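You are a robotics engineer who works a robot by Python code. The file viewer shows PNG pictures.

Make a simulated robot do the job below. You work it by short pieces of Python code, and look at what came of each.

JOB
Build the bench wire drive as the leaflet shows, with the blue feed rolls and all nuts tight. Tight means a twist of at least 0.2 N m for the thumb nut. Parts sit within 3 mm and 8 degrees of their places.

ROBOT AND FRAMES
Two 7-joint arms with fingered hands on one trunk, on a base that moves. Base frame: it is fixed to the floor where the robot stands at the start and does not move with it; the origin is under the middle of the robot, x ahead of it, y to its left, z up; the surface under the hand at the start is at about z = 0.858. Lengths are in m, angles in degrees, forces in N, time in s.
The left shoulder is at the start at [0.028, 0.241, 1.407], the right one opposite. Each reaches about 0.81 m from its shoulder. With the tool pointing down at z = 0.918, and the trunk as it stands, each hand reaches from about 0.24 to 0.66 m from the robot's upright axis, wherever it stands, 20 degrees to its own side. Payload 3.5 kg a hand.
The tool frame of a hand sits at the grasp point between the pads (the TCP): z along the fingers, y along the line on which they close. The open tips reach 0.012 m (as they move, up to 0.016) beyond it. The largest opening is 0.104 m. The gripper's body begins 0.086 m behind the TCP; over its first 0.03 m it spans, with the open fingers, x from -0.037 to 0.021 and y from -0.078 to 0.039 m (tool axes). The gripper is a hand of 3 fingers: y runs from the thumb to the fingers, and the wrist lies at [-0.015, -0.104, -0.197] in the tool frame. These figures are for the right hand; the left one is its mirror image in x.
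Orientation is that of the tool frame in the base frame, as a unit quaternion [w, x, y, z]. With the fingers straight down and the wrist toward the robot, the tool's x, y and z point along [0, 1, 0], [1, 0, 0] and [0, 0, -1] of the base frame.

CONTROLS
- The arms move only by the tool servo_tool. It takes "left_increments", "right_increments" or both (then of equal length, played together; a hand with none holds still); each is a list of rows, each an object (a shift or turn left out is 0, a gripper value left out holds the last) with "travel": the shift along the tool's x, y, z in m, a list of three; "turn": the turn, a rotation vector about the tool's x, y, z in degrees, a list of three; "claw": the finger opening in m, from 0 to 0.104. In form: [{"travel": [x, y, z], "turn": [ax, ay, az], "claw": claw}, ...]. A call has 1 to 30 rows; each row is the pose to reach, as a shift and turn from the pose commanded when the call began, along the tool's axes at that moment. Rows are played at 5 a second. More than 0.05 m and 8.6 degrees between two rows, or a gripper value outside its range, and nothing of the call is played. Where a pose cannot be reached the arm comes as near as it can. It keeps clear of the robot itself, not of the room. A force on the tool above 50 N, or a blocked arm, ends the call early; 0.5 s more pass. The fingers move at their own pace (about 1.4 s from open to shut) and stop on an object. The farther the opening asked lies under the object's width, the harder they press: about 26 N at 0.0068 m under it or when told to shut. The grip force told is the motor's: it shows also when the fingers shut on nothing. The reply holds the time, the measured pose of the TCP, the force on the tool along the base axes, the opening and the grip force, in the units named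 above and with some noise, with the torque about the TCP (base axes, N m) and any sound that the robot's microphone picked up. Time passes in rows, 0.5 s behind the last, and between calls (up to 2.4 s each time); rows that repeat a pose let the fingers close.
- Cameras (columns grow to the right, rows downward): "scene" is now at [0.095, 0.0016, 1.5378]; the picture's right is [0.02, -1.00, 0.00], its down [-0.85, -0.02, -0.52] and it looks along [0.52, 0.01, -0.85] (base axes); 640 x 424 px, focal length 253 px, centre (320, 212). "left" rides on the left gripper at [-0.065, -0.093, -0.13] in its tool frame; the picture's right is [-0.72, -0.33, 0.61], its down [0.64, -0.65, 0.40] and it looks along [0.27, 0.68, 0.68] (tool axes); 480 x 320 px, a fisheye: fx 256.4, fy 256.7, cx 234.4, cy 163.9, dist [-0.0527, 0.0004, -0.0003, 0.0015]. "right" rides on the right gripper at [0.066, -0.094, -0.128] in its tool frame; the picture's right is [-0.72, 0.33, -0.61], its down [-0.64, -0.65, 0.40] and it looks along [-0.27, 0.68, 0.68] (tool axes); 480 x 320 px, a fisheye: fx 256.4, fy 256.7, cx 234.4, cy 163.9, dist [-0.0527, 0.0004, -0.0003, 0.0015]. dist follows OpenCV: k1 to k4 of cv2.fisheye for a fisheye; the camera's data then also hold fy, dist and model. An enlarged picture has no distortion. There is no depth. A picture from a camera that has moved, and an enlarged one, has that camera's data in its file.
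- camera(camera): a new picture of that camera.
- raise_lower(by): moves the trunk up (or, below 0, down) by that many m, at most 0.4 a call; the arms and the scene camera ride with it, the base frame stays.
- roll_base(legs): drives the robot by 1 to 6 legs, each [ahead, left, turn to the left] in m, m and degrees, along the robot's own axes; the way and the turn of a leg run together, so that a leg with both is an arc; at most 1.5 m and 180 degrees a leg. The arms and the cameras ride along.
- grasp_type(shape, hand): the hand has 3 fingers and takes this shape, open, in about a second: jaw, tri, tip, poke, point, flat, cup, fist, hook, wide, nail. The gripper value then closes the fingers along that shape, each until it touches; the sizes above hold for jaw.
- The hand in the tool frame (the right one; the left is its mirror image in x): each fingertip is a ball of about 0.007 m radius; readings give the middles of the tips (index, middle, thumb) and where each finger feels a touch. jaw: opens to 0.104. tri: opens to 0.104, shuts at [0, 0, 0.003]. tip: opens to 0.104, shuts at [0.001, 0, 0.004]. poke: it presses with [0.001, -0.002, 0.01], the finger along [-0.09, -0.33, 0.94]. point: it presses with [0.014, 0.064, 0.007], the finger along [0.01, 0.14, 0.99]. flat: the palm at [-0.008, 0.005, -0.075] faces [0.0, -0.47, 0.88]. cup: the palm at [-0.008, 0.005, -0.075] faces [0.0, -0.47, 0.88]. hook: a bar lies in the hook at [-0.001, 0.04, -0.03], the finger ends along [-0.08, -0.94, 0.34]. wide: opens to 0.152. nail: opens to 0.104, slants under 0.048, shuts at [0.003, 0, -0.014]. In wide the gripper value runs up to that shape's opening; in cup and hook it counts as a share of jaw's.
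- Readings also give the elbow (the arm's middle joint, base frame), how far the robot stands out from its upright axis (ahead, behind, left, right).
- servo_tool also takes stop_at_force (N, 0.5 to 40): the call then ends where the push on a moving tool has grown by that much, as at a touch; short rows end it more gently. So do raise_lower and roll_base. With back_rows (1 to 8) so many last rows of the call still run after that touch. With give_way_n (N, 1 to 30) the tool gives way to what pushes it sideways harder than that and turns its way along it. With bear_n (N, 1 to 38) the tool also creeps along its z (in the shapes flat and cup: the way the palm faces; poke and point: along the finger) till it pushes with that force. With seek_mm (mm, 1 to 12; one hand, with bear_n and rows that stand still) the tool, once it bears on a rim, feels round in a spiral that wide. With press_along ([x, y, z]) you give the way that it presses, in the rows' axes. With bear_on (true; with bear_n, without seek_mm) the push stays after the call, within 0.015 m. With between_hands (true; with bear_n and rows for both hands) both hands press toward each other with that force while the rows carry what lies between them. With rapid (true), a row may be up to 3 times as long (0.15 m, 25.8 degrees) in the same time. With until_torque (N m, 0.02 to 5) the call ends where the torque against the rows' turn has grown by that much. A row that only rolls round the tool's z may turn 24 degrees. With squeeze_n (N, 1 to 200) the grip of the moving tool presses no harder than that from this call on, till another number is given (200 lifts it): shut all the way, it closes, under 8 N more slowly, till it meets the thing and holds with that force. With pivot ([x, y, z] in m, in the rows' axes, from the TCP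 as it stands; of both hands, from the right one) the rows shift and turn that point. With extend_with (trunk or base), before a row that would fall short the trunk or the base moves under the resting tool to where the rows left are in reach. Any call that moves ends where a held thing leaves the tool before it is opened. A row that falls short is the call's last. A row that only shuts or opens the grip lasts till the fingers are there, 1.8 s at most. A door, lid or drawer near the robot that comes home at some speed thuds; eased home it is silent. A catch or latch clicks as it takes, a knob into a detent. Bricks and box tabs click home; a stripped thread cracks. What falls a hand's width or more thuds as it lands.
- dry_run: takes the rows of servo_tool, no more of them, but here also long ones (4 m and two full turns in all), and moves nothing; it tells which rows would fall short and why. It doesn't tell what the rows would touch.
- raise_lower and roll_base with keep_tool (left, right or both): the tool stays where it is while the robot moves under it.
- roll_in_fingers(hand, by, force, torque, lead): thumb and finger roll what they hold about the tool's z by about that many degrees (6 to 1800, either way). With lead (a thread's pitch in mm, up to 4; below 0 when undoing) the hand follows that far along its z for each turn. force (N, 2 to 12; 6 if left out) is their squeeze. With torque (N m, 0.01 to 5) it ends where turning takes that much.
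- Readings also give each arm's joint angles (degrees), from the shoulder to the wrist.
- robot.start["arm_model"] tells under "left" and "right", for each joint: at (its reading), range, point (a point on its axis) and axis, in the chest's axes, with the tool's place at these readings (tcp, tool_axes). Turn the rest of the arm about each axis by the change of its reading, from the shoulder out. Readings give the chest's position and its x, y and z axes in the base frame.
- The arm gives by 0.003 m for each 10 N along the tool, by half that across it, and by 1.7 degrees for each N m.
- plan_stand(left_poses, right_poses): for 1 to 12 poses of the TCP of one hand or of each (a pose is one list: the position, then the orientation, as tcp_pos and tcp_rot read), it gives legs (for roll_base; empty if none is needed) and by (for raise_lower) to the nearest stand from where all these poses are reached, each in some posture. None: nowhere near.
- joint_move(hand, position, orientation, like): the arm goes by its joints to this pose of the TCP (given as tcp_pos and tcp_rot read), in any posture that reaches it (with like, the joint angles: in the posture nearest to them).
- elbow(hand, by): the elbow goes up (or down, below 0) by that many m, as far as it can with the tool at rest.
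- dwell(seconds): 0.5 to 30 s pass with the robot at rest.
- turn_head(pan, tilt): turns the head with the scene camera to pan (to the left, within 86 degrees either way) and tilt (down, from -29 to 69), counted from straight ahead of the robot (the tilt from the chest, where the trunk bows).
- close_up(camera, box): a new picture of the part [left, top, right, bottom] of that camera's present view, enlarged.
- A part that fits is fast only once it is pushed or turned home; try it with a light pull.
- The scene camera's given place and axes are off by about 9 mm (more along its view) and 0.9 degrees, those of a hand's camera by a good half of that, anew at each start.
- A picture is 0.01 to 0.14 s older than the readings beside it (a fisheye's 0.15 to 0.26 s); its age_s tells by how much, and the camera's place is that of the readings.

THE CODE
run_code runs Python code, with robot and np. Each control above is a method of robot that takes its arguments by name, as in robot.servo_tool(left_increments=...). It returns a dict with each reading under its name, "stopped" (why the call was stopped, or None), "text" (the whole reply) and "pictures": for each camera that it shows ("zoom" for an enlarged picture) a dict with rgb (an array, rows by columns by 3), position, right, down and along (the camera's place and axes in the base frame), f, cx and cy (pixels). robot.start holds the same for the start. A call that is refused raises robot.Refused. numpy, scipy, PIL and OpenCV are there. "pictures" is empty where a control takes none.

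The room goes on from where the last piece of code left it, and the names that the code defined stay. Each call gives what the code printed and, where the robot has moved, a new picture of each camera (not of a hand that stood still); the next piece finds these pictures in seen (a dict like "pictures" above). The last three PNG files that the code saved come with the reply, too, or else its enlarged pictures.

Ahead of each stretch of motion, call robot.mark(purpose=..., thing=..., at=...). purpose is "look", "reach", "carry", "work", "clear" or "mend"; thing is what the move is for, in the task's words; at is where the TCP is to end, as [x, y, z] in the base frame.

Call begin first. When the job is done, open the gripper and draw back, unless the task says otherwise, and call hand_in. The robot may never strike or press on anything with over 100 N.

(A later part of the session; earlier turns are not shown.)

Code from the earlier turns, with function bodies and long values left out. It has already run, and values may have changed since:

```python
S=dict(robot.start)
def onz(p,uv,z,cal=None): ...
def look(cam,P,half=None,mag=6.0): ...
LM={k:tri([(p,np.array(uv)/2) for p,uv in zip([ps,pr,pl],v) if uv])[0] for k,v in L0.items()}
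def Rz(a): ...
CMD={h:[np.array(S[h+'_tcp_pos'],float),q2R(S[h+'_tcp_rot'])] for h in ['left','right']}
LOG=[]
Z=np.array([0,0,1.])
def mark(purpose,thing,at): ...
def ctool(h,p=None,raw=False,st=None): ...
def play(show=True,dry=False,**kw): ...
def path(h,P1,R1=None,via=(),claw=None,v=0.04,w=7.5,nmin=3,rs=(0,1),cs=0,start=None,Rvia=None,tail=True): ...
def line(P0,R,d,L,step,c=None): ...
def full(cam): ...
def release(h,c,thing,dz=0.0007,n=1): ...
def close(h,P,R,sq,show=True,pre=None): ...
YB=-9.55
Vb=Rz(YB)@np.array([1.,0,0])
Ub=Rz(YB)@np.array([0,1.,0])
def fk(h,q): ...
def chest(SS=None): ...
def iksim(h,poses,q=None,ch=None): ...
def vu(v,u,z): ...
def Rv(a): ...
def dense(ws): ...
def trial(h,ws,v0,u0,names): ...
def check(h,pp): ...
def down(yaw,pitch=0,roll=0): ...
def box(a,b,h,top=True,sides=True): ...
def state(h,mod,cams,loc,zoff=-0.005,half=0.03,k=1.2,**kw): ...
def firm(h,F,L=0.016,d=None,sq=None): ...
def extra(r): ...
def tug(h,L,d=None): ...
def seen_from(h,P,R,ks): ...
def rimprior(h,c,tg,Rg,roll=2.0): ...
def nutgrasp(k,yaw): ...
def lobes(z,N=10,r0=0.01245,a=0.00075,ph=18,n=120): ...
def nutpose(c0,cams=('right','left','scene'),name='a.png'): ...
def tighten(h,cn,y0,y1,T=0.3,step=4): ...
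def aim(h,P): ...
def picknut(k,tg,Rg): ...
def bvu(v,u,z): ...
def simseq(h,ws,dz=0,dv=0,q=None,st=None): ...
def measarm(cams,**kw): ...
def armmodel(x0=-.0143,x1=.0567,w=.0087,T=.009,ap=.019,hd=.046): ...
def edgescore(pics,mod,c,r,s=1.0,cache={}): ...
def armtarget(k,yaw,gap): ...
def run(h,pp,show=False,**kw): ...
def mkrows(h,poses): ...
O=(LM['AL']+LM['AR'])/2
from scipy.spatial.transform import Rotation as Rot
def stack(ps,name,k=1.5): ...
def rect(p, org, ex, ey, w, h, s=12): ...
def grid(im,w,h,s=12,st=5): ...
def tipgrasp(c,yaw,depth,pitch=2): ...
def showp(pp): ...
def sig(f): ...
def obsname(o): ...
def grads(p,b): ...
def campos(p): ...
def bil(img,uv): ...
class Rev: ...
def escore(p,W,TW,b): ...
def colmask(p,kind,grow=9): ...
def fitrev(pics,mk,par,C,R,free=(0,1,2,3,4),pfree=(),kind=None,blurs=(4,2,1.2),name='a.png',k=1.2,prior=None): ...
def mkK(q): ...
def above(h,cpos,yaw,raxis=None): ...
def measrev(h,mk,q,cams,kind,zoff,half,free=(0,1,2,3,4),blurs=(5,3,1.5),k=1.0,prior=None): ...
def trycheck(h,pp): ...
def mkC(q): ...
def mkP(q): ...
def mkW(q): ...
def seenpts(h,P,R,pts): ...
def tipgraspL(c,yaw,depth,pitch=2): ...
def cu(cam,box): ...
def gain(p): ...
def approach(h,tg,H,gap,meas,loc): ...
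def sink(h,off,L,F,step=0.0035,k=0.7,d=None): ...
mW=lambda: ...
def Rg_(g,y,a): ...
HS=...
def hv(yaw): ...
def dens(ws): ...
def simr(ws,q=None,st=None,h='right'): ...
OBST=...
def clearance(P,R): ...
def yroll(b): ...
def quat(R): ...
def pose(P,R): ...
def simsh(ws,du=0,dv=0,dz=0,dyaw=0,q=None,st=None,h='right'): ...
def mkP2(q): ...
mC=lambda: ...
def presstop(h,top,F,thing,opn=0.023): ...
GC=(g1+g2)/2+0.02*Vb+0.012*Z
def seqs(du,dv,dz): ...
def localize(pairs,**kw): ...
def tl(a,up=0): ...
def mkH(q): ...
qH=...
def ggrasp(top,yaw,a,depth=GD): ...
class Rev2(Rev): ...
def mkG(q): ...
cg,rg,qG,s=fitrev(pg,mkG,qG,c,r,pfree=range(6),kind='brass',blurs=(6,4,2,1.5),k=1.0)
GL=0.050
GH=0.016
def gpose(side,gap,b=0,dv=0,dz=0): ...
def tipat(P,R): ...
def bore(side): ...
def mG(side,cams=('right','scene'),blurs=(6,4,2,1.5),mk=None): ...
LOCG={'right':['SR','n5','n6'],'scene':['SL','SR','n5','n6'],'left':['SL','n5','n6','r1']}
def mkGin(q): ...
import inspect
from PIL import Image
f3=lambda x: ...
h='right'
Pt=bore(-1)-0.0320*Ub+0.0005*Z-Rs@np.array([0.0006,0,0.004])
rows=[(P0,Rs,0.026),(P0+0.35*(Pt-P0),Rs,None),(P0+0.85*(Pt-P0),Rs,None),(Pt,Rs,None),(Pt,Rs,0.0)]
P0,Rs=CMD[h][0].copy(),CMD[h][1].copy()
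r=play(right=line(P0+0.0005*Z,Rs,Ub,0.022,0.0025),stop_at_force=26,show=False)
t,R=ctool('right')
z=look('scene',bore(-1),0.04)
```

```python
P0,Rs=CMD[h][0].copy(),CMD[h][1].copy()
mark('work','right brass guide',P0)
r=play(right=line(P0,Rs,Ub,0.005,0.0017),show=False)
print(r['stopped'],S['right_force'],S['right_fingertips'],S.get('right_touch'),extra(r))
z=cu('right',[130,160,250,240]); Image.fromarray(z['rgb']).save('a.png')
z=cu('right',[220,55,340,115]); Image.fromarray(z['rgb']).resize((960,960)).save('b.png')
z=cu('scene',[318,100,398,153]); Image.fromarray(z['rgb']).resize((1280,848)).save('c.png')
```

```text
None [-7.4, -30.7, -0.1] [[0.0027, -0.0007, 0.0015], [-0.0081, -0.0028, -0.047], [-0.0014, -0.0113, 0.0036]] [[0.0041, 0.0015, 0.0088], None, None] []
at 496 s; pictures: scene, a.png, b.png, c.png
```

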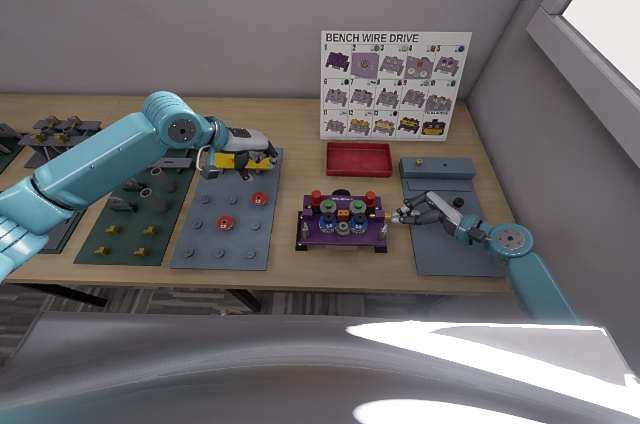

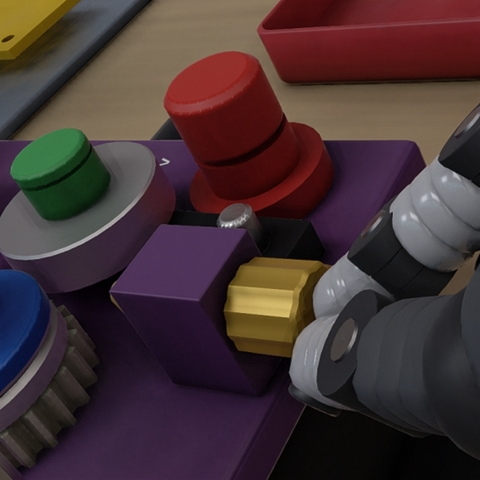

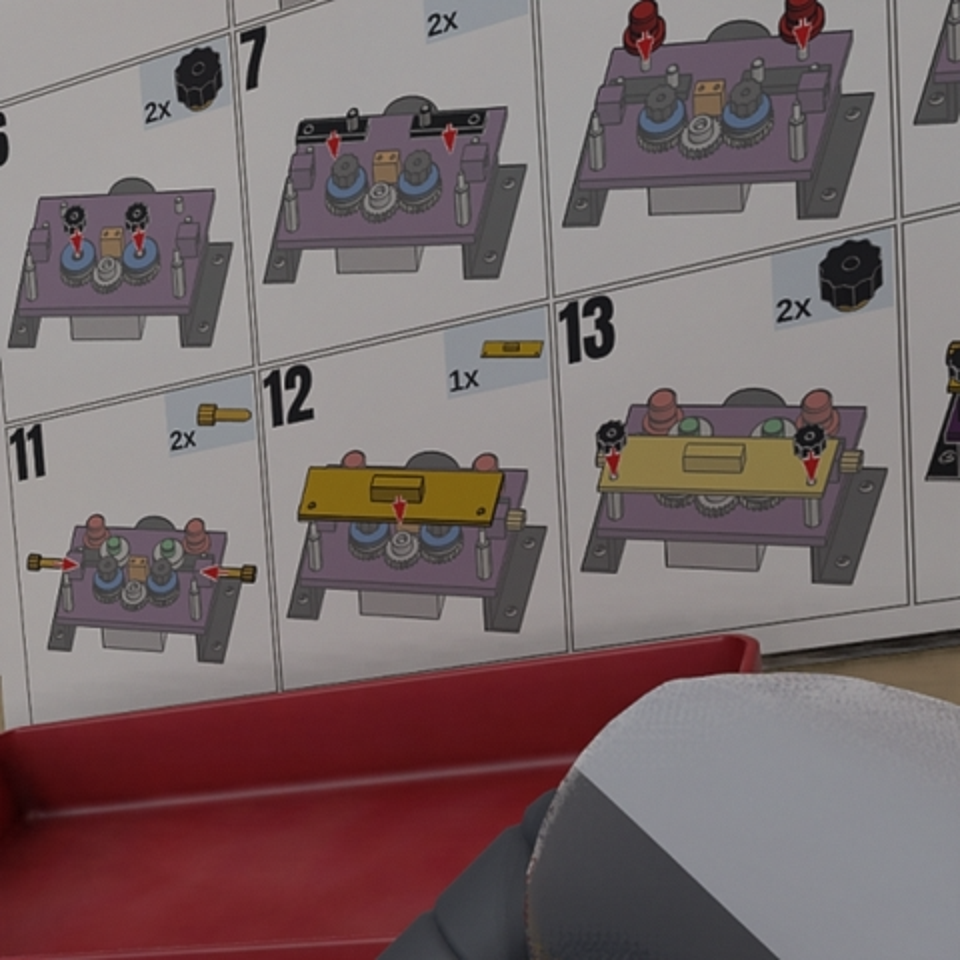

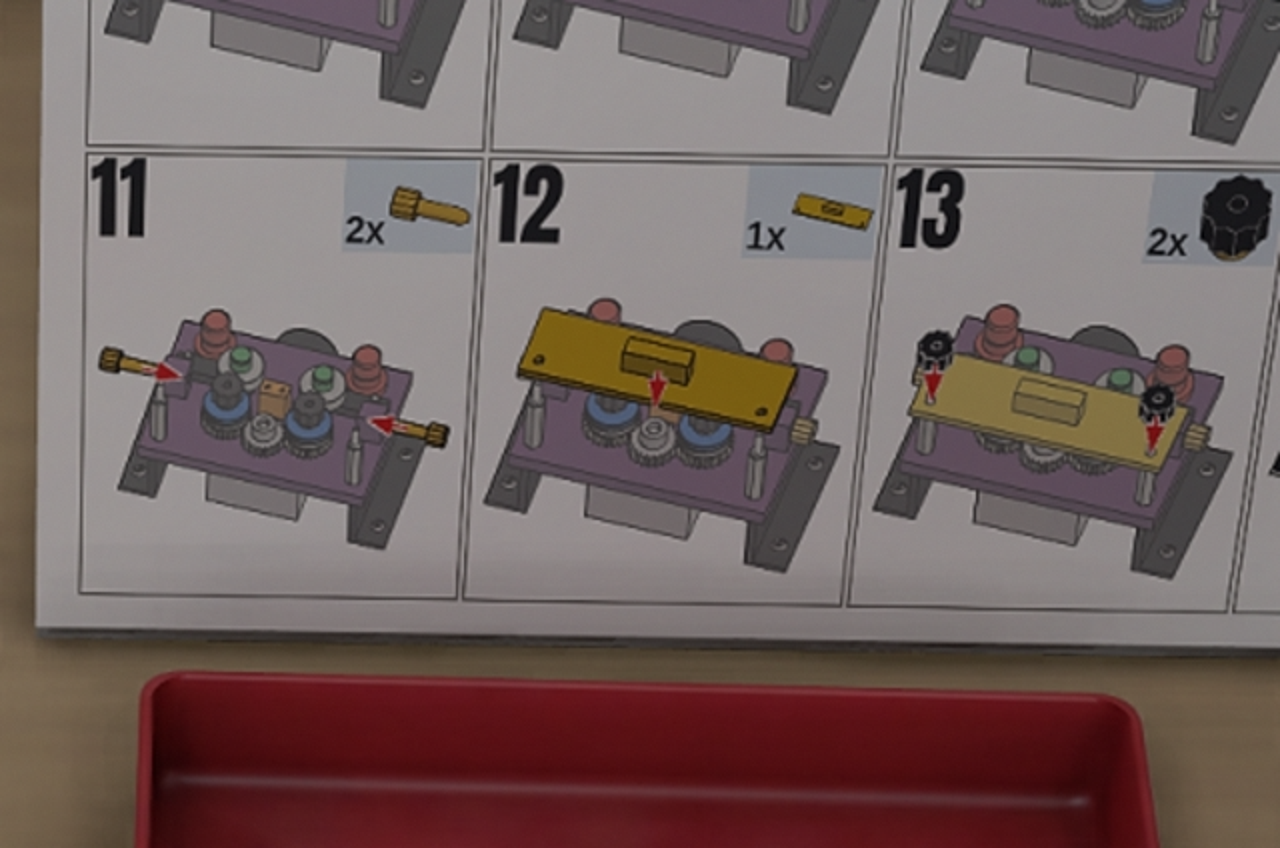

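```python
print(HS.round(3)); print([(o[0],np.round(o[1],3),o[2],o[3]) for o in OBST]); print(LM['z1'])
P0,Rs=CMD['right']
for a in (-45,-50,-55,-60):
  for yw_ in (-35,-45,-55,-65):
    Pg,Rg=ggrasp(LM['z1'],yw_,a)
    ws=[(P0-0.04*Ub+0.02*Z,Rs),(Pg+0.05*Z-0.02*Rg[:,2],Rg),(Pg,Rg),(Pg+0.05*Z,Rg)]
    s1=simsh(ws)
    Ri=Rg_(-Ub,Vb,a); top=bore(1)+0.016*Ub; Pi=top+0.0042*(-Ub)-Ri@np.array([0.0007,-0.0003,0.0035])
    ws2=[(Pi+0.05*Ub+0.08*Z,Ri),(Pi+0.05*Ub,Ri),(Pi,Ri)]
    s2=simsh(ws2,du=0.15,dz=0.08,q=s1['q'],st=(Pg+0.05*Z,Rg))
    hs=Pg+HS[:,:3]@Rg.T
    print(a,yw_,'pick mg',s1['mg'].min().round(),s1['mg'].argmin(),'err %.1f eu %.3f'%(s1['err']*1e3,s1['eu']),'hand umin %.3f'%((hs-O)@Ub-HS[:,3]).min(),'clr',np.round(clearance(Pg,Rg)[0][0],3),clearance(Pg,Rg)[0][1],round(clearance(Pg,Rg)[1],3),'| ins mg',s2['mg'].min().round(),s2['mg'].argmin(),'err %.1f'%(s2['err']*1e3),s2['q'].round())
```

```text
[[ 0.    -0.016  0.003  0.008]
 [ 0.    -0.026 -0.018  0.01 ]
 [ 0.    -0.042 -0.045  0.016]
 [ 0.    -0.055 -0.075  0.022]
 [ 0.     0.016  0.004  0.008]
 [ 0.     0.028 -0.012  0.009]
 [ 0.     0.04  -0.03   0.01 ]
 [ 0.     0.035 -0.07   0.015]
 [-0.009 -0.003 -0.054  0.009]
 [-0.013  0.025 -0.04   0.01 ]
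 [-0.008  0.005 -0.095  0.025]
 [-0.008 -0.04  -0.12   0.03 ]
 [-0.015 -0.08  -0.155  0.045]
 [-0.015 -0.104 -0.197  0.05 ]
 [ 0.066 -0.094 -0.128  0.025]]
[('SL', array([0.418, 0.095, 0.919]), 0.0666, 0.007), ('SR', array([ 0.39 , -0.075,  0.919]), 0.0666, 0.007), ('kL', array([0.514, 0.058, 0.919]), 0.036, 0.012), ('kR', array([ 0.492, -0.072,  0.919]), 0.036, 0.012), ('n5', array([0.441, 0.04 , 0.919]), 0.044, 0.0135), ('n6', array([ 0.429, -0.031,  0.919]), 0.044, 0.0135), ('n2', array([ 0.424, -0.318,  0.857]), 0.022, 0.0135), ('n4', array([ 0.487, -0.334,  0.857]), 0.022, 0.0135)]
[ 0.6248 -0.2604  0.903 ]
-45 -35 pick mg 44.0 3 err 0.1 eu -0.349 hand umin -0.373 clr 0.076 n4 0.889 | ins mg 3.0 5 err 0.2 [  27.   -3.  -67.   73.  -33. -101.   45.]
-45 -45 pick mg 40.0 1 err 0.2 eu -0.347 hand umin -0.344 clr 0.079 n4 0.889 | ins mg 6.0 5 err 0.2 [ 23.  -5. -61.  73. -39. -98.  41.]
-45 -55 pick mg 32.0 1 err 0.2 eu -0.345 hand umin -0.313 clr 0.083 n4 0.889 | ins mg 7.0 1 err 0.1 [ 19.  -7. -54.  73. -47. -94.  37.]
-45 -65 pick mg 22.0 1 err 0.2 eu -0.344 hand umin -0.304 clr 0.082 n4 0.889 | ins mg 3.0 1 err 0.1 [ 14. -11. -46.  73. -56. -89.  32.]
-50 -35 pick mg 44.0 3 err 0.1 eu -0.347 hand umin -0.383 clr 0.065 n4 0.889 | ins mg 4.0 5 err 0.2 [ 25.  -0. -64.  78. -32. -99.  45.]
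-50 -45 pick mg 41.0 1 err 0.1 eu -0.345 hand umin -0.353 clr 0.068 n4 0.889 | ins mg 8.0 5 err 0.2 [ 20.  -3. -57.  78. -39. -96.  40.]
-50 -55 pick mg 31.0 1 err 0.2 eu -0.343 hand umin -0.321 clr 0.073 n4 0.889 | ins mg 8.0 1 err 0.1 [ 15.  -7. -49.  78. -48. -91.  35.]
-50 -65 pick mg 20.0 1 err 0.2 eu -0.343 hand umin -0.306 clr 0.073 n4 0.889 | ins mg 3.0 1 err 0.1 [ 10. -13. -40.  78. -57. -84.  29.]
-55 -35 pick mg 44.0 1 err 0.2 eu -0.344 hand umin -0.392 clr 0.053 n4 0.889 | ins mg 6.0 5 err 0.2 [ 23.   2. -62.  83. -30. -97.  45.]
-55 -45 pick mg 41.0 1 err 0.1 eu -0.343 hand umin -0.361 clr 0.055 n4 0.889 | ins mg 10.0 5 err 0.2 [ 18.  -2. -54.  83. -38. -93.  39.]
-55 -55 pick mg 30.0 1 err 0.2 eu -0.343 hand umin -0.327 clr 0.063 n4 0.889 | ins mg 8.0 1 err 0.1 [ 12.  -7. -44.  83. -48. -87.  32.]
-55 -65 pick mg 18.0 1 err 0.2 eu -0.343 hand umin -0.308 clr 0.065 n4 0.889 | ins mg 0.0 1 err 0.1 [  6. -14. -34.  83. -57. -79.  26.]
-60 -35 pick mg 42.0 1 err 0.2 eu -0.343 hand umin -0.399 clr 0.04 n4 0.889 | ins mg 8.0 5 err 0.2 [ 21.   4. -59.  87. -29. -94.  45.]
-60 -45 pick mg 42.0 1 err 0.1 eu -0.343 hand umin -0.367 clr 0.043 n4 0.889 | ins mg 13.0 5 err 0.2 [ 16.  -0. -51.  87. -36. -90.  38.]
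-60 -55 pick mg 30.0 1 err 0.1 eu -0.343 hand umin -0.333 clr 0.049 n2 0.889 | ins mg 7.0 1 err 0.1 [  8.  -8. -40.  87. -47. -83.  30.]
-60 -65 pick mg 17.0 1 err 0.1 eu -0.343 hand umin -0.310 clr 0.056 n4 0.889 | ins mg 0.0 1 err 0.2 [  3. -14. -31.  87. -54. -76.  24.]
at 496 s; pictures: none, as the robot has not moved
```

```python
a=-57;yw_=-45
Pg,Rg=ggrasp(LM['z1'],yw_,a)
ws=[(P0-0.04*Ub+0.02*Z,Rs),(Pg+0.05*Z-0.02*Rg[:,2],Rg),(Pg,Rg),(Pg+0.05*Z,Rg)]
s1=simsh(ws)
def insposes(a,b):
    Ri=Rg_(-Ub,yroll(b),a); top=bore(1)+0.016*Ub; Pi=top+0.0042*(-Ub)-Ri@np.array([0.0007,-0.0003,0.0035])
    return Pi,Ri
print(GC,(GC-O)@Vb,(GC-O)@Ub)
for du,dv,dz,dy in [(0.12,0,0.08,0),(0.15,0,0.08,0),(0.18,0,0.08,0),(0.15,-0.05,0.08,0),(0.15,-0.08,0.04,0),(0.15,0,0,0),(0.15,-0.05,0,0),(0.1,0,0.08,10),(0.1,-0.05,0.08,10),(0.2,-0.05,0.08,-10)]:
  for b in (0,-12):
    Pi,Ri=insposes(a,b)
    B=np.array([0.062,0.120,0]);Q_=Rz(dy);sh=du*Ub+dv*Vb+dz*Z
    s2=simsh([(bvu(0.06,0,1.05),Rg_(-Ub,yroll(b),-80)),(Pi+0.05*Ub+0.08*Z,Ri)],du=du,dv=dv,dz=dz,dyaw=dy,q=s1['q'],st=(Pg+0.05*Z,Rg))
    T=lambda P,R:(Q_.T@(P-sh-B)+B,Q_.T@R)
    s3=simsh([(Pi+0.05*Ub,Ri),(Pi,Ri)],du=du,dv=dv,dz=dz,dyaw=dy,q=s2['q'],st=T(Pi+0.05*Ub+0.08*Z,Ri))
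    out=[]
    for lean in (0,15):
        Rl=Rv(Vb*-lean)@down(YB,2) if False else Rot.from_rotvec(np.radians(-lean)*Vb).as_matrix()@down(YB,2)
        s4=simsh([(GC+0.05*Z,Rl),(GC,Rl),(GC+0.12*Z,Rl),(bvu(-0.005,0,1.02),Rl),(bvu(-0.005,0,0.975),Rl)],du=du,dv=dv,dz=dz,dyaw=dy,h='left')
        out.append((lean,s4['mg'].min().round(),int(s4['mg'].argmin()),round(s4['err']*1e3,1)))
    print(du,dv,dz,dy,'b',b,'way',s2['mg'].min().round(),s2['mg'].argmin(),'ins',s3['mg'].min().round(),s3['mg'].argmin(),'err %.1f'%(s3['err']*1e3),s3['q'].round(),'elbow',np.round([(s3['el']-O)@Vb,(s3['el']-O)@Ub,s3['el'][2]],2),'| guard',out)
print(Rl[:,2]@Ub)
```

```text
[0.7282 0.2652 0.887 ] 0.24568566844351813 0.30569800912437134
0.12 0 0.08 0 b 0 way 7.0 5 ins 11.0 5 err 0.2 [ 25.  -2. -63.  79. -29. -97.  47.] elbow [-0.22 -0.04  1.13] | guard [(0, np.float64(4.0), 1, np.float64(7.0)), (15, np.float64(12.0), 1, np.float64(7.5))]
0.12 0 0.08 0 b -12 way 3.0 5 ins 7.0 5 err 0.2 [  34.   -2.  -66.   75.  -10. -101.   45.] elbow [-0.18 -0.04  1.16] | guard [(0, np.float64(4.0), 1, np.float64(7.0)), (15, np.float64(12.0), 1, np.float64(7.5))]
0.15 0 0.08 0 b 0 way 6.0 5 ins 10.0 5 err 0.2 [ 24.   3. -62.  85. -28. -96.  46.] elbow [-0.23 -0.03  1.13] | guard [(0, np.float64(0.0), 1, np.float64(20.6)), (15, np.float64(9.0), 1, np.float64(10.0))]
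0.15 0 0.08 0 b -12 way 1.0 5 ins 6.0 5 err 0.2 [  33.    4.  -65.   81.   -9. -101.   44.] elbow [-0.19 -0.04  1.15] | guard [(0, np.float64(0.0), 1, np.float64(20.6)), (15, np.float64(9.0), 1, np.float64(10.0))]
0.18 0 0.08 0 b 0 way 6.0 5 ins 10.0 5 err 0.2 [ 22.   8. -60.  90. -27. -96.  45.] elbow [-0.23 -0.03  1.13] | guard [(0, np.float64(0.0), 1, np.float64(92.1)), (15, np.float64(6.0), 3, np.float64(421.9))]
0.18 0 0.08 0 b -12 way 1.0 5 ins 5.0 5 err 0.2 [  32.    9.  -64.   86.   -8. -101.   43.] elbow [-0.19 -0.03  1.15] | guard [(0, np.float64(0.0), 1, np.float64(92.1)), (15, np.float64(6.0), 3, np.float64(421.9))]
0.15 -0.05 0.08 0 b 0 way 12.0 5 ins 14.0 1 err 0.2 [ 30.   0. -60.  74. -24. -91.  45.] elbow [-0.25 -0.02  1.15] | guard [(0, np.float64(1.0), 1, np.float64(65.3)), (15, np.float64(6.0), 1, np.float64(44.9))]
0.15 -0.05 0.08 0 b -12 way 9.0 5 ins 13.0 5 err 0.2 [ 39.  -0. -63.  68.  -7. -94.  42.] elbow [-0.21 -0.02  1.17] | guard [(0, np.float64(1.0), 1, np.float64(65.3)), (15, np.float64(6.0), 1, np.float64(44.9))]
0.15 -0.08 0.04 0 b 0 way 10.0 5 ins 13.0 5 err 0.2 [ 37.   1. -61.  75. -18. -94.  43.] elbow [-0.25 -0.02  1.13] | guard [(0, np.float64(1.0), 1, np.float64(58.0)), (15, np.float64(7.0), 1, np.float64(49.1))]
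0.15 -0.08 0.04 0 b -12 way 8.0 5 ins 12.0 5 err 0.2 [ 45.  -0. -63.  67.  -2. -96.  39.] elbow [-0.22 -0.02  1.15] | guard [(0, np.float64(1.0), 1, np.float64(58.0)), (15, np.float64(7.0), 1, np.float64(49.1))]
0.15 0 0 0 b 0 way 0.0 5 ins 4.0 5 err 0.2 [  19.   -2.  -50.   99.  -38. -103.   27.] elbow [-0.25 -0.01  1.04] | guard [(0, np.float64(0.0), 1, np.float64(0.1)), (15, np.float64(6.0), 1, np.float64(0.1))]
0.15 0 0 0 b -12 way 1.0 5 ins 4.0 5 err 0.2 [  69.    9. -101.   94.   37. -105.   74.] elbow [-0.07 -0.06  1.2 ] | guard [(0, np.float64(0.0), 1, np.float64(0.1)), (15, np.float64(6.0), 1, np.float64(0.1))]
0.15 -0.05 0 0 b 0 way 0.0 5 ins 4.0 5 err 0.2 [  34.    2.  -59.   89.  -22. -104.   38.] elbow [-0.23 -0.03  1.08] | guard [(0, np.float64(0.0), 1, np.float64(19.5)), (15, np.float64(7.0), 1, np.float64(10.4))]
0.15 -0.05 0 0 b -12 way 0.0 5 ins 4.0 5 err 0.2 [  58.    8.  -83.   82.   20. -105.   55.] elbow [-0.15 -0.05  1.16] | guard [(0, np.float64(0.0), 1, np.float64(19.5)), (15, np.float64(7.0), 1, np.float64(10.4))]
0.1 0 0.08 10 b 0 way 2.0 5 ins 6.0 5 err 0.2 [  21.    2.  -58.   85.  -31. -102.   50.] elbow [-0.2  -0.05  1.13] | guard [(0, np.float64(0.0), 1, np.float64(34.7)), (15, np.float64(10.0), 1, np.float64(34.8))]
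0.1 0 0.08 10 b -12 way 0.0 5 ins 5.0 5 err 0.2 [  23.   -1.  -49.   81.  -25. -103.   39.] elbow [-0.19 -0.03  1.13] | guard [(0, np.float64(0.0), 1, np.float64(34.7)), (15, np.float64(10.0), 1, np.float64(34.8))]
0.1 -0.05 0.08 10 b 0 way 7.0 5 ins 11.0 5 err 0.2 [ 28.   1. -56.  76. -26. -97.  49.] elbow [-0.22 -0.04  1.14] | guard [(0, np.float64(0.0), 1, np.float64(70.8)), (15, np.float64(3.0), 3, np.float64(274.0))]
0.1 -0.05 0.08 10 b -12 way 4.0 5 ins 8.0 5 err 0.2 [  36.    2.  -59.   71.   -8. -100.   46.] elbow [-0.18 -0.04  1.16] | guard [(0, np.float64(0.0), 1, np.float64(70.8)), (15, np.float64(3.0), 3, np.float64(274.0))]
0.2 -0.05 0.08 -10 b 0 way 16.0 1 ins 13.0 1 err 0.2 [ 33.  -1. -63.  71. -22. -84.  41.] elbow [-0.28  0.01  1.15] | guard [(0, np.float64(1.0), 1, np.float64(67.7)), (15, np.float64(5.0), 1, np.float64(22.6))]
0.2 -0.05 0.08 -10 b -12 way 14.0 1 ins 11.0 1 err 0.2 [ 41.  -3. -66.  63.  -5. -87.  36.] elbow [-0.24  0.01  1.18] | guard [(0, np.float64(1.0), 1, np.float64(67.7)), (15, np.float64(5.0), 1, np.float64(22.6))]
-0.25866137953330076
at 496 s; pictures: none, as the robot has not moved
```

```python
p=full('scene')
def vuz(P): return np.round([(P-O)@Vb,(P-O)@Ub,P[2]],3)
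for uv,z in [((260,309),0.0),((250,310),0.0),((104,303),0.0),((300,288),0.855),((200,285),0.855),((100,283),0.855),((300,293),0.825)]:
    print(uv,vuz(onz(p,uv,z)))
print('robot',vuz(np.array([0.062,0.12,0])),robot.start.get('stands out'),[ (l.get('stands out'),l.get('robot x, y, heading')) for l in LOG[:3]])
z=cu('scene',[160,260,320,366]); Image.fromarray(gain(z['rgb']) if False else np.clip(z['rgb']*1.8,0,255).astype(np.uint8)).resize((1280,848)).save('a.png')
z=cu('right',[0,160,120,320]); Image.fromarray(np.clip(z['rgb']*1.5,0,255).astype(np.uint8)).save('b.png')
```

```text
(260, 309) [-0.035  0.386  0.   ]
(250, 310) [-0.042  0.439  0.   ]
(104, 303) [-0.028  1.256  0.   ]
(300, 288) [-0.134  0.098  0.855]
(200, 285) [-0.134  0.337  0.855]
(100, 283) [-0.136  0.577  0.855]
(300, 293) [-0.138  0.1    0.825]
robot [-0.387  0.052  0.   ] [0.519, 0.24, 0.358, 0.363] [([0.519, 0.24, 0.38, 0.363], [0.0012, -0.0022, 0.2]), ([0.519, 0.24, 0.374, 0.363], [0.0012, -0.0022, 0.2]), ([0.519, 0.24, 0.374, 0.363], [0.0012, -0.0022, 0.2])]
at 496 s; pictures: a.png, b.png
```

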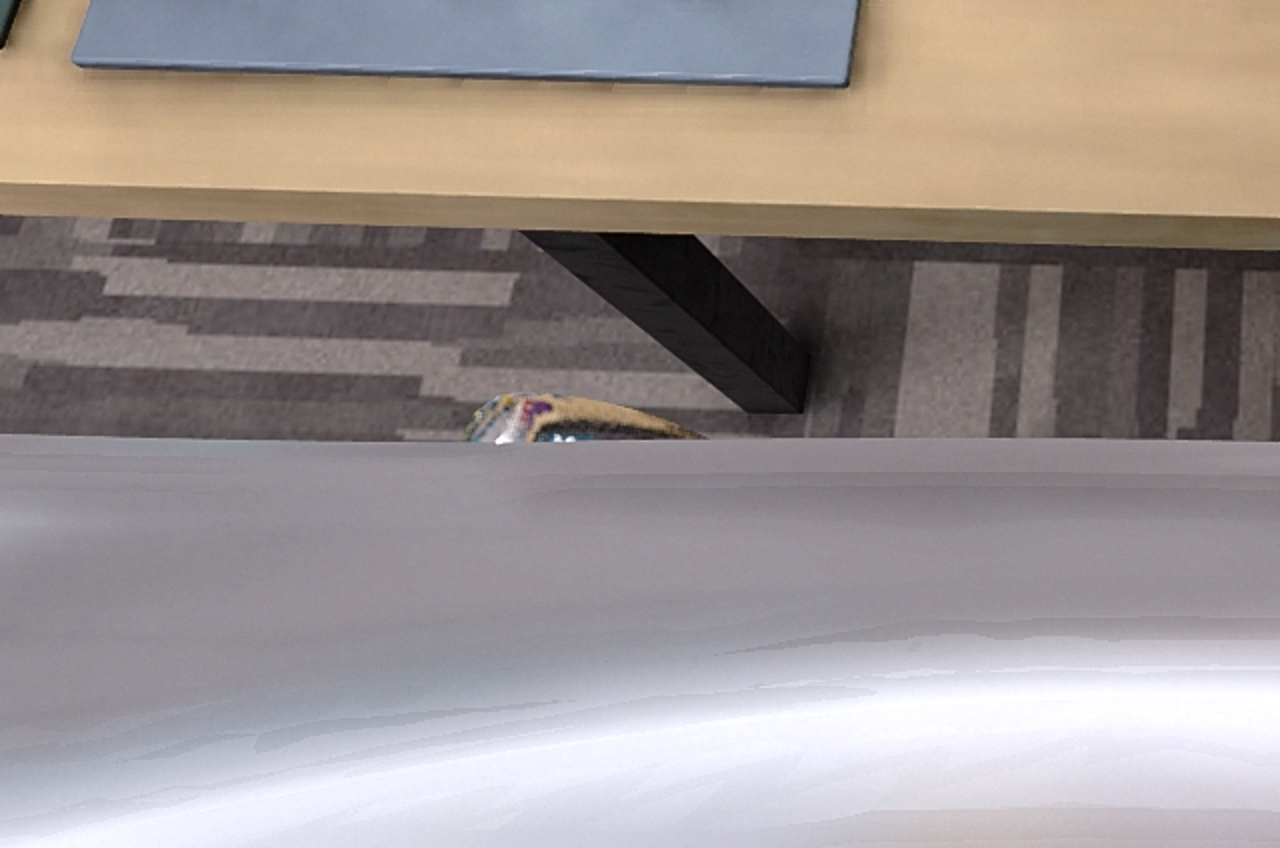

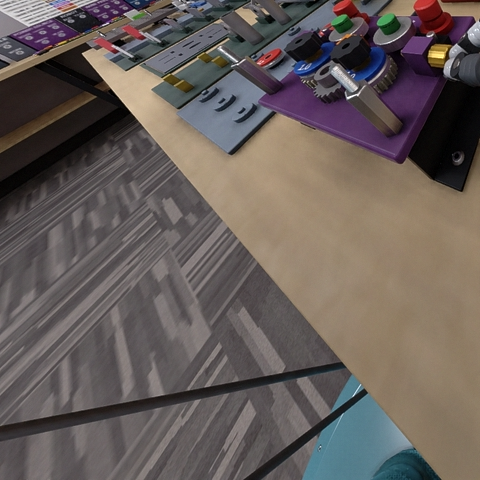

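```python
z=cu('right',[0,200,140,320]); Image.fromarray(np.clip(z['rgb']*1.5,0,255).astype(np.uint8)).resize((960,960)).save('a.png')
pzb=z; print({k:v for k,v in z.items() if k!='rgb'})
pl_=full('left'); Image.fromarray(np.clip(pl_['rgb']*1.3,0,255).astype(np.uint8)).resize((1200,800)).save('b.png')
pr_=full('right'); Image.fromarray(np.clip(pr_['rgb']*1.3,0,255).astype(np.uint8)).resize((1200,800)).save('c.png')
```

```text
{'position': array([ 0.3263, -0.1822,  1.0542]), 'right': array([ 0.1984, -0.9311, -0.306 ]), 'down': array([-0.5954,  0.1335, -0.7923]), 'along': array([ 0.7785,  0.3395, -0.5278]), 'f': 240.6, 'cx': 515.8, 'cy': -36.2, 'age_s': 0.184}
at 496 s; pictures: a.png, b.png, c.png
```

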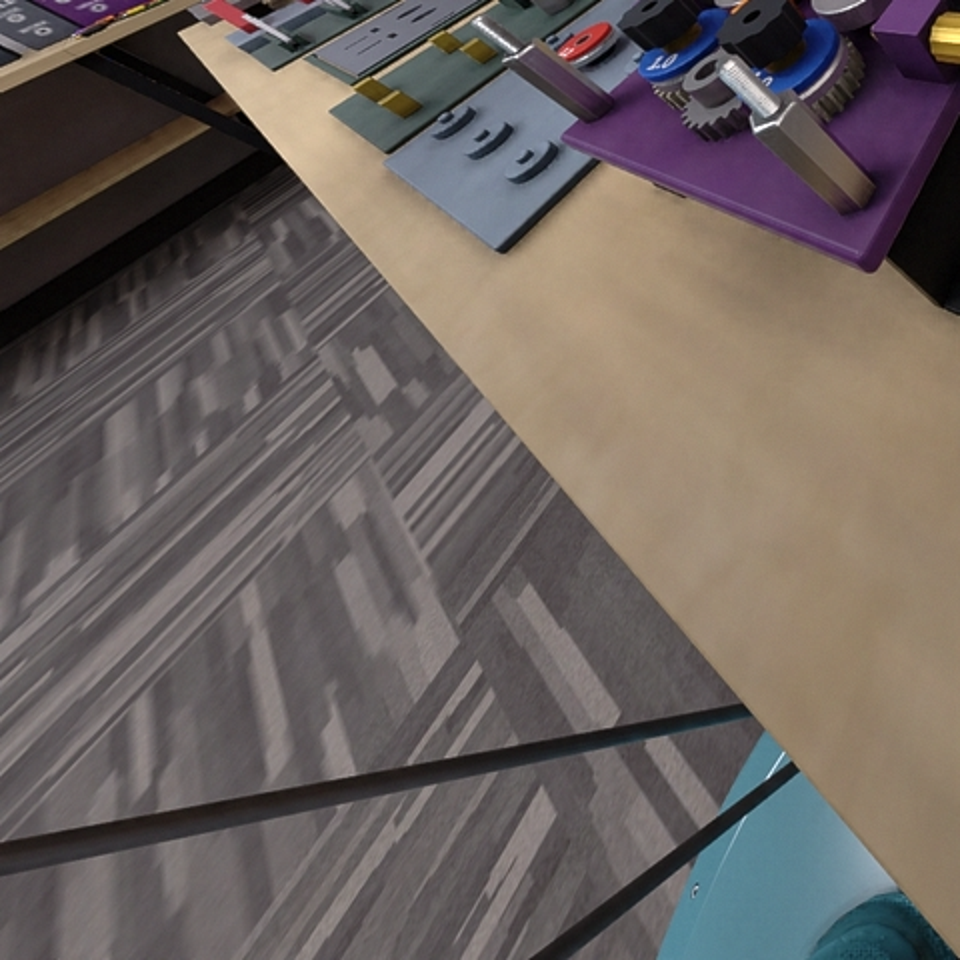

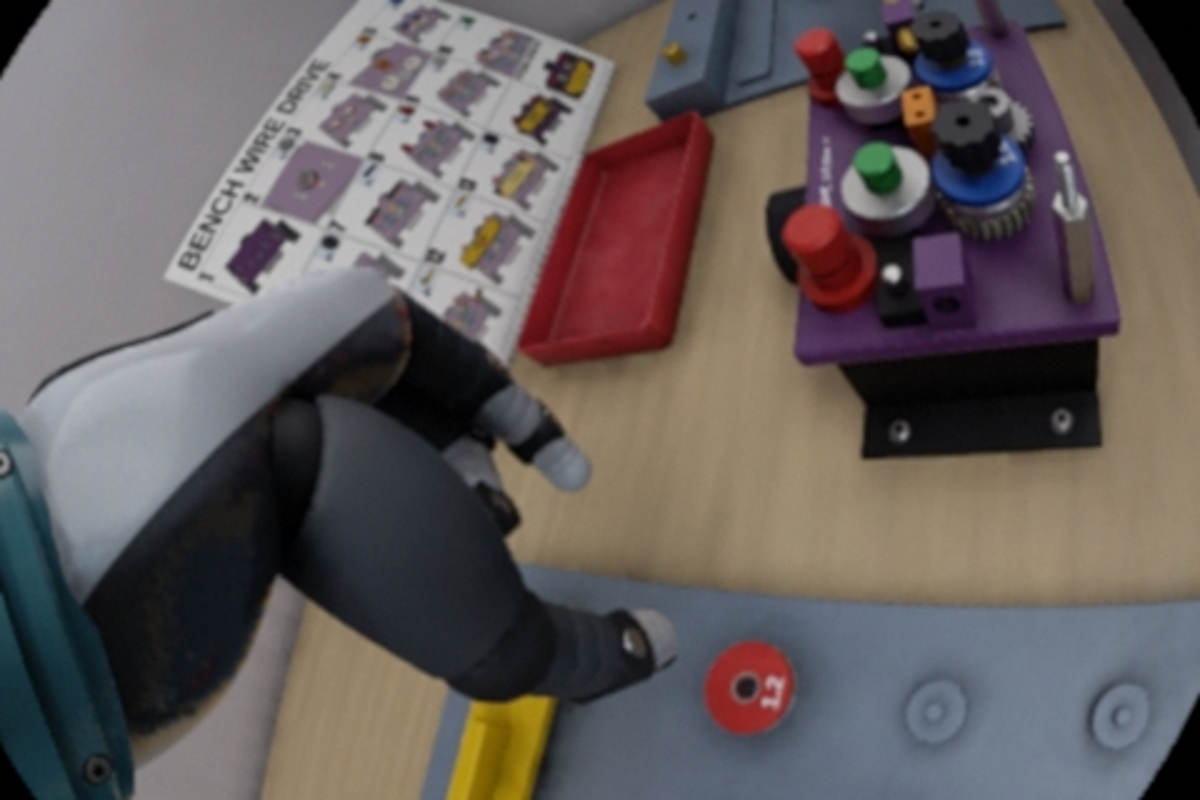

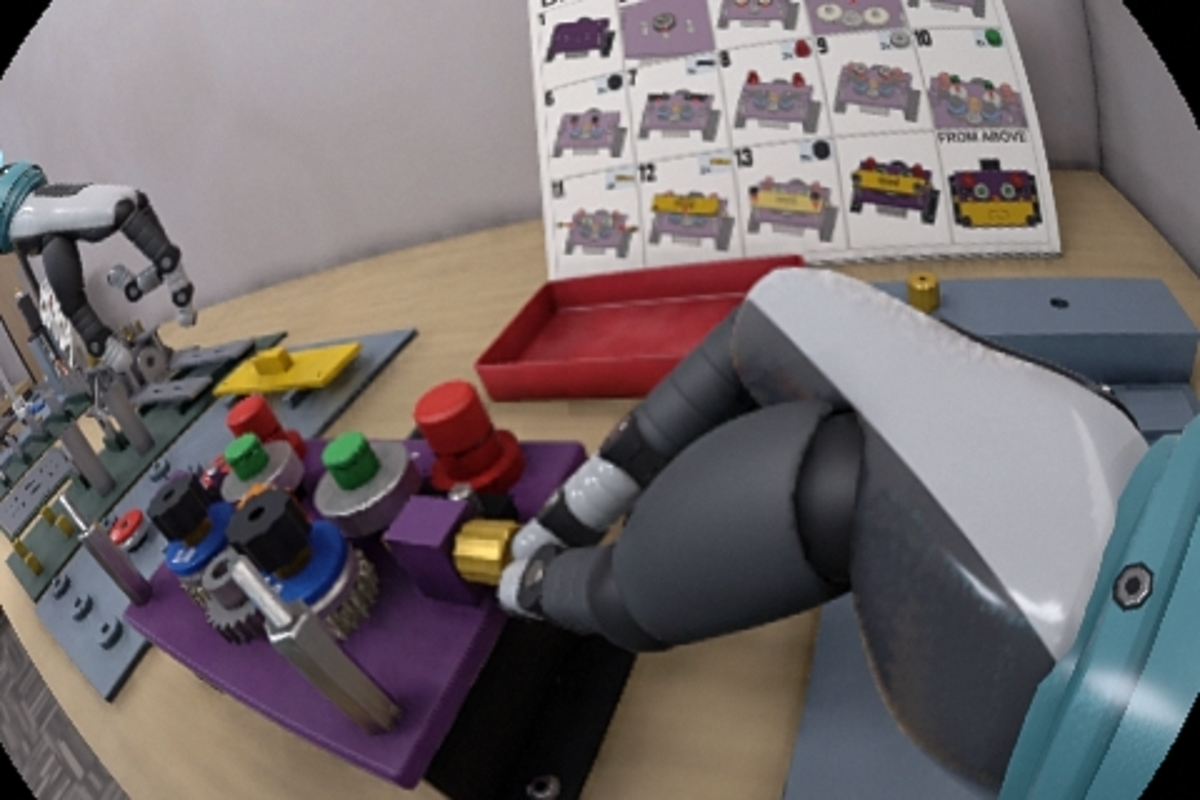

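```python
def rawon(p,uv,z):
    d=p['along']+(uv[0]-p['cx'])/p['f']*p['right']+(uv[1]-p['cy'])/p['f']*p['down']; t=p['position']; return t+d*(z-t[2])/d[2]
for uv in [(382,367),(330,478),(392,378),(440,460)]:
    print(uv,[vuz(rawon(pzb,uv,z_))-np.array([-0.387,0.052,0]) for z_ in (0.05,0.2,0.35)])
z=cu('right',[0,250,70,320]); Image.fromarray(np.clip(z['rgb']*1.5,0,255).astype(np.uint8)).resize((960,960)).save('a.png'); pzc=z; print({k:v for k,v in z.items() if k!='rgb'})
z=cu('scene',[190,290,270,343]); Image.fromarray(np.clip(z['rgb']*1.5,0,255).astype(np.uint8)).resize((1280,848)).save('b.png')
```

```text
(382, 367) [array([0.01 , 0.348, 0.05 ]), array([0.055, 0.258, 0.2  ]), array([0.1  , 0.168, 0.35 ])]
(330, 478) [array([-0.125,  0.362,  0.05 ]), array([-0.06,  0.27,  0.2 ]), array([0.005, 0.178, 0.35 ])]
(392, 378) [array([0.011, 0.311, 0.05 ]), array([0.056, 0.227, 0.2  ]), array([0.1  , 0.142, 0.35 ])]
(440, 460) [array([-0.008,  0.14 ,  0.05 ]), array([0.039, 0.081, 0.2  ]), array([0.087, 0.022, 0.35 ])]
{'position': array([ 0.3263, -0.1822,  1.0542]), 'right': array([ 0.1984, -0.9311, -0.306 ]), 'down': array([-0.5954,  0.1335, -0.7923]), 'along': array([ 0.7785,  0.3395, -0.5278]), 'f': 279.6, 'cx': 599.4, 'cy': -119.8, 'age_s': 0.184}
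at 496 s; pictures: a.png, b.png
```

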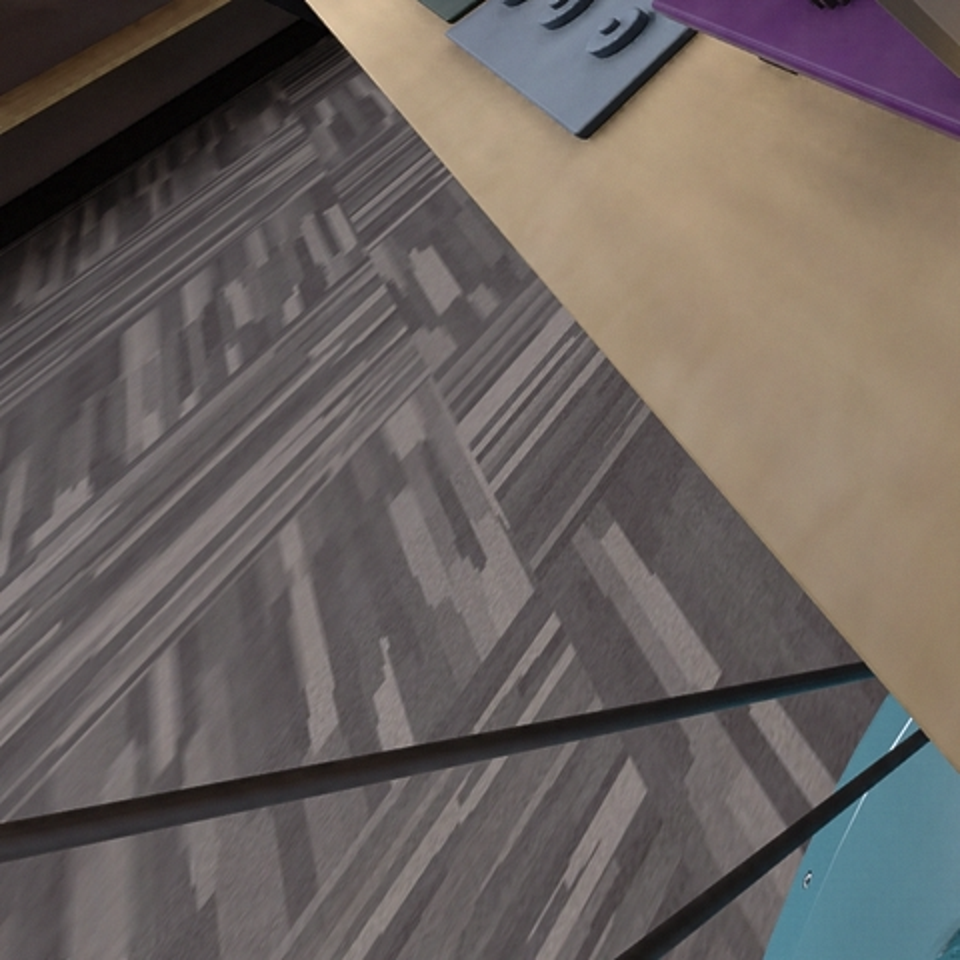

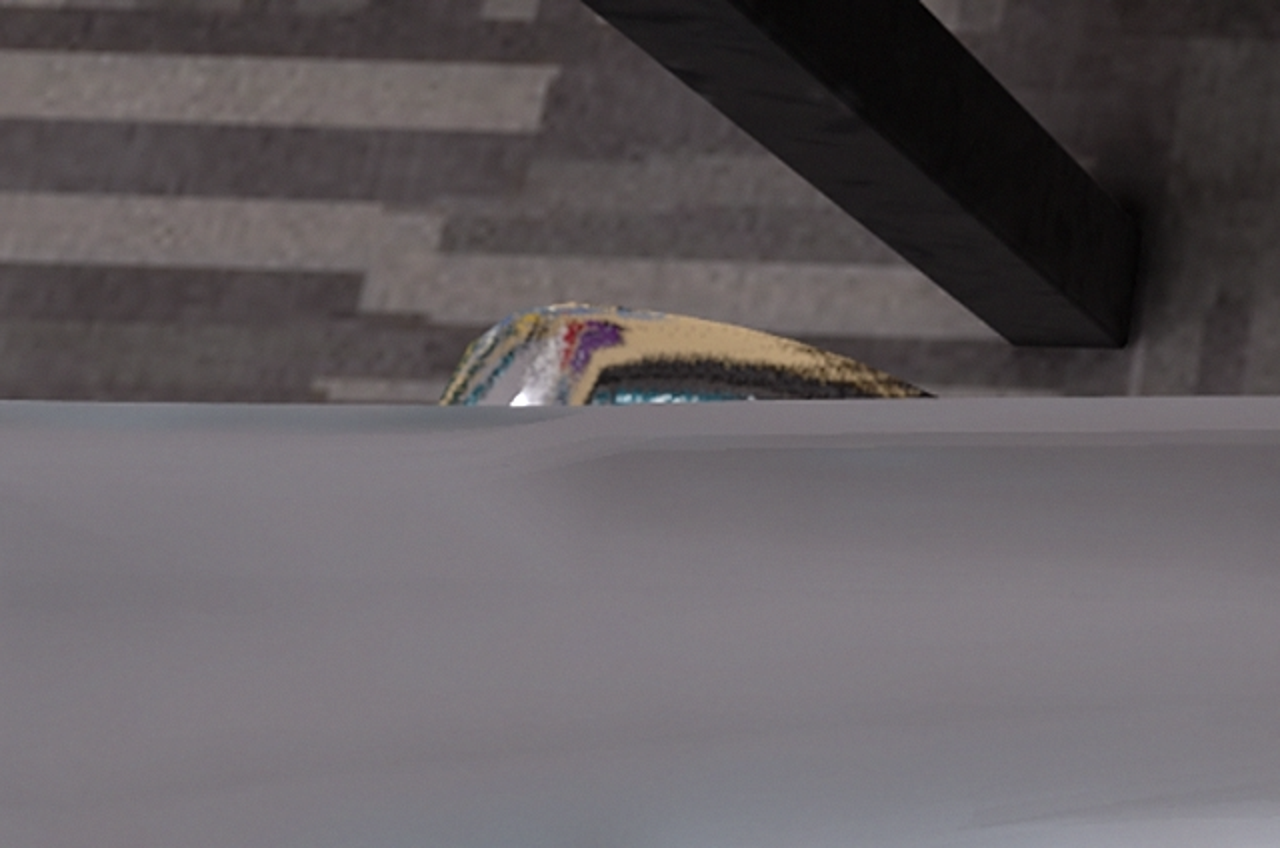

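```python
h='right'
a=-57;yw_=-45
Pg,Rg=ggrasp(LM['z1'],yw_,a)
Ph=Pg+0.018*Z-0.008*Rg[:,2]
P0,Rs=CMD[h][0].copy(),CMD[h][1].copy()
via=[P0-0.05*Ub,P0-0.08*Ub+0.01*Z,Ph+0.03*Z-0.06*Rg[:,2],Ph+0.02*Z-0.01*Rg[:,2]]
pp=path(h,Ph,Rg,via=via,claw=0.033,cs=0.3,rs=(0.2,0.85),v=0.035)
showp(pp)
for P,R,c in pp[::2]:
    hs=P+HS[:,:3]@R.T; print(np.round(clearance(P,R)[0][0],3),clearance(P,R)[0][1],round(clearance(P,R)[1],3),'umin %.3f'%((hs-O)@Ub-HS[:,3]).min())
check(h,pp)
d=robot.dry_run(right_increments=mkrows(h,pp)); print(d['text'][:600])
```

```text
[  20. -112.  939.] -3.0 None
[  22. -129.  940.] -3.0 None
[  33. -156.  944.] -3.1 None
[  54. -180.  949.] -6.1 None
[  80. -199.  954.] -11.8 0.033
[ 108. -216.  957.] -17.4 0.033
[ 137. -230.  958.] -22.9 0.033
[ 168. -240.  957.] -28.4 0.033
[ 197. -246.  951.] -33.7 0.033
[ 215. -245.  940.] -38.9 0.033
[ 223. -241.  931.] -43.5 0.033
[ 225. -239.  925.] -45.0 0.033
[ 225. -238.  923.] -45.0 0.033
[ 225. -238.  922.] -45.0 0.033
0.027 SR 0.928 umin -0.344
0.067 SR 0.933 umin -0.388
0.094 n2 0.943 umin -0.416
0.093 n4 0.948 umin -0.422
0.093 n4 0.94 umin -0.411
0.08 n4 0.92 umin -0.377
0.073 n4 0.912 umin -0.369
  check right: elbow u -0.271 z 1.054 ik err 0.2 end q [ 20.  20.  -5.  69.  54. -26.  31.] margin [ 60.  43. 141.  45.  69.  66. 140.]
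every row is in reach
right fingertips at the last pose, as now bent (base frame): [[0.619, -0.265, 0.923], [0.585, -0.296, 0.942], [0.612, -0.258, 0.92]]
at 496 s; pictures: scene
```

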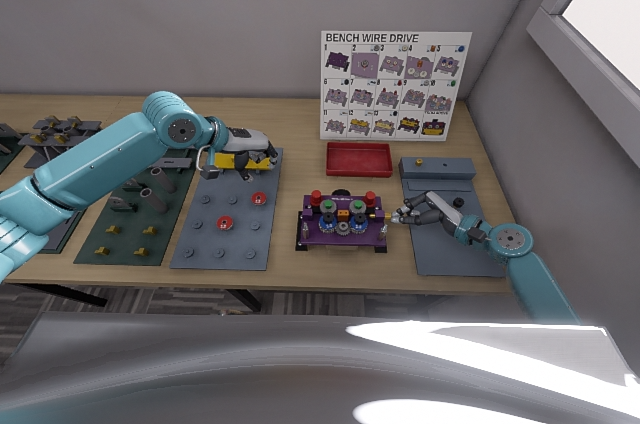

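```python
via=[P0-0.045*Ub,P0-0.05*Ub+0.015*Z+0.02*Vb,bvu(0.15,-0.17,0.96),Ph+0.025*Z-0.02*Rg[:,2]]
pp=path(h,Ph,Rg,via=via,claw=0.033,cs=0.3,rs=(0.12,0.7),v=0.035)
um=0
for P,R,c in pp:
    hs=P+HS[:,:3]@R.T; u_=((hs-O)@Ub-HS[:,3]).min(); um=min(um,u_); print(vuz(P),np.round(clearance(P,R)[0][0],3),clearance(P,R)[0][1],round(clearance(P,R)[1],3),'umin %.3f'%u_)
if um>-0.395:
    mark('reach','left brass guide',Pg)
    run(h,pp,squeeze_n=14)
    localize({'right':['o3','o4','z1'] if False else ['z1'],}) if False else None
```

```text
[ 0.02  -0.112  0.939] 0.028 SR 0.928 umin -0.344
[ 0.025 -0.13   0.941] 0.043 SR 0.93 umin -0.361
[ 0.048 -0.149  0.946] 0.061 kR 0.936 umin -0.371
[ 0.076 -0.163  0.95 ] 0.072 kR 0.94 umin -0.371
[ 0.106 -0.176  0.953] 0.085 kR 0.942 umin -0.370
[ 0.135 -0.19   0.953] 0.098 n4 0.943 umin -0.367
[ 0.163 -0.206  0.952] 0.096 n4 0.942 umin -0.365
[ 0.191 -0.222  0.948] 0.094 n4 0.937 umin -0.363
[ 0.21  -0.234  0.94 ] 0.089 n2 0.93 umin -0.365
[ 0.221 -0.239  0.932] 0.082 n2 0.921 umin -0.370
[ 0.224 -0.239  0.925] 0.075 n4 0.915 umin -0.370
[ 0.225 -0.238  0.923] 0.073 n4 0.912 umin -0.369
[ 0.225 -0.238  0.922] 0.072 n4 0.912 umin -0.369
  check right: elbow u -0.257 z 1.052 ik err 0.2 end q [ 20.  19.  -2.  69.  53. -27.  29.] margin [ 60.  41. 142.  45.  74.  70. 137.]
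right 13 rows t 498.3 [0.6178, -0.2675, 0.9234] F [-0.2, -0.1, -1.1] open 0.0324 0.1 []
at 498 s; pictures: scene, right
```

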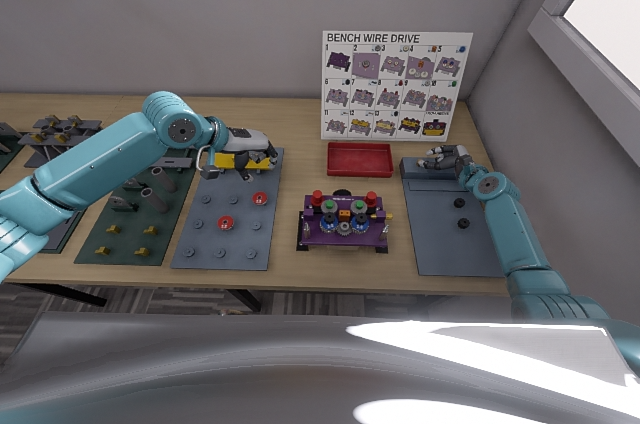

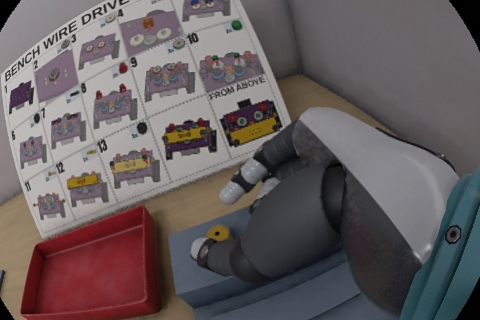

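```python
full('right');full('scene')
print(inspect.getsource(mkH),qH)
pz=look('right',LM['z1']-0.005*Z,0.025); ps_=look('scene',LM['z1'],0.04)
c,r,q_,s_=fitrev([pz],mkH,qH,LM['z1'],np.eye(3),free=(0,1),kind='brass',blurs=(6,4,2,1.2),k=1.5)
print(c,(c-LM['z1'])*1000,s_)
Image.fromarray(ps_['rgb']).save('b.png')
t,R=ctool('right'); print('tool',t,'cmd',CMD['right'][0],np.degrees(Rot.from_matrix(R@CMD['right'][1].T).as_rotvec()).round(2))
```

```text
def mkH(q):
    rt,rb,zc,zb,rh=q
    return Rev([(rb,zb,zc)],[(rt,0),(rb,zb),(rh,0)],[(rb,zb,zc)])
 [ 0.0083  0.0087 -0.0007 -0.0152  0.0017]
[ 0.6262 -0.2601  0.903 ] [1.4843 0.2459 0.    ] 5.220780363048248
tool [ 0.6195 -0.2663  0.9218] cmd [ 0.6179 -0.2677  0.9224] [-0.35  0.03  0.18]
at 498 s; pictures: a.png, b.png
```

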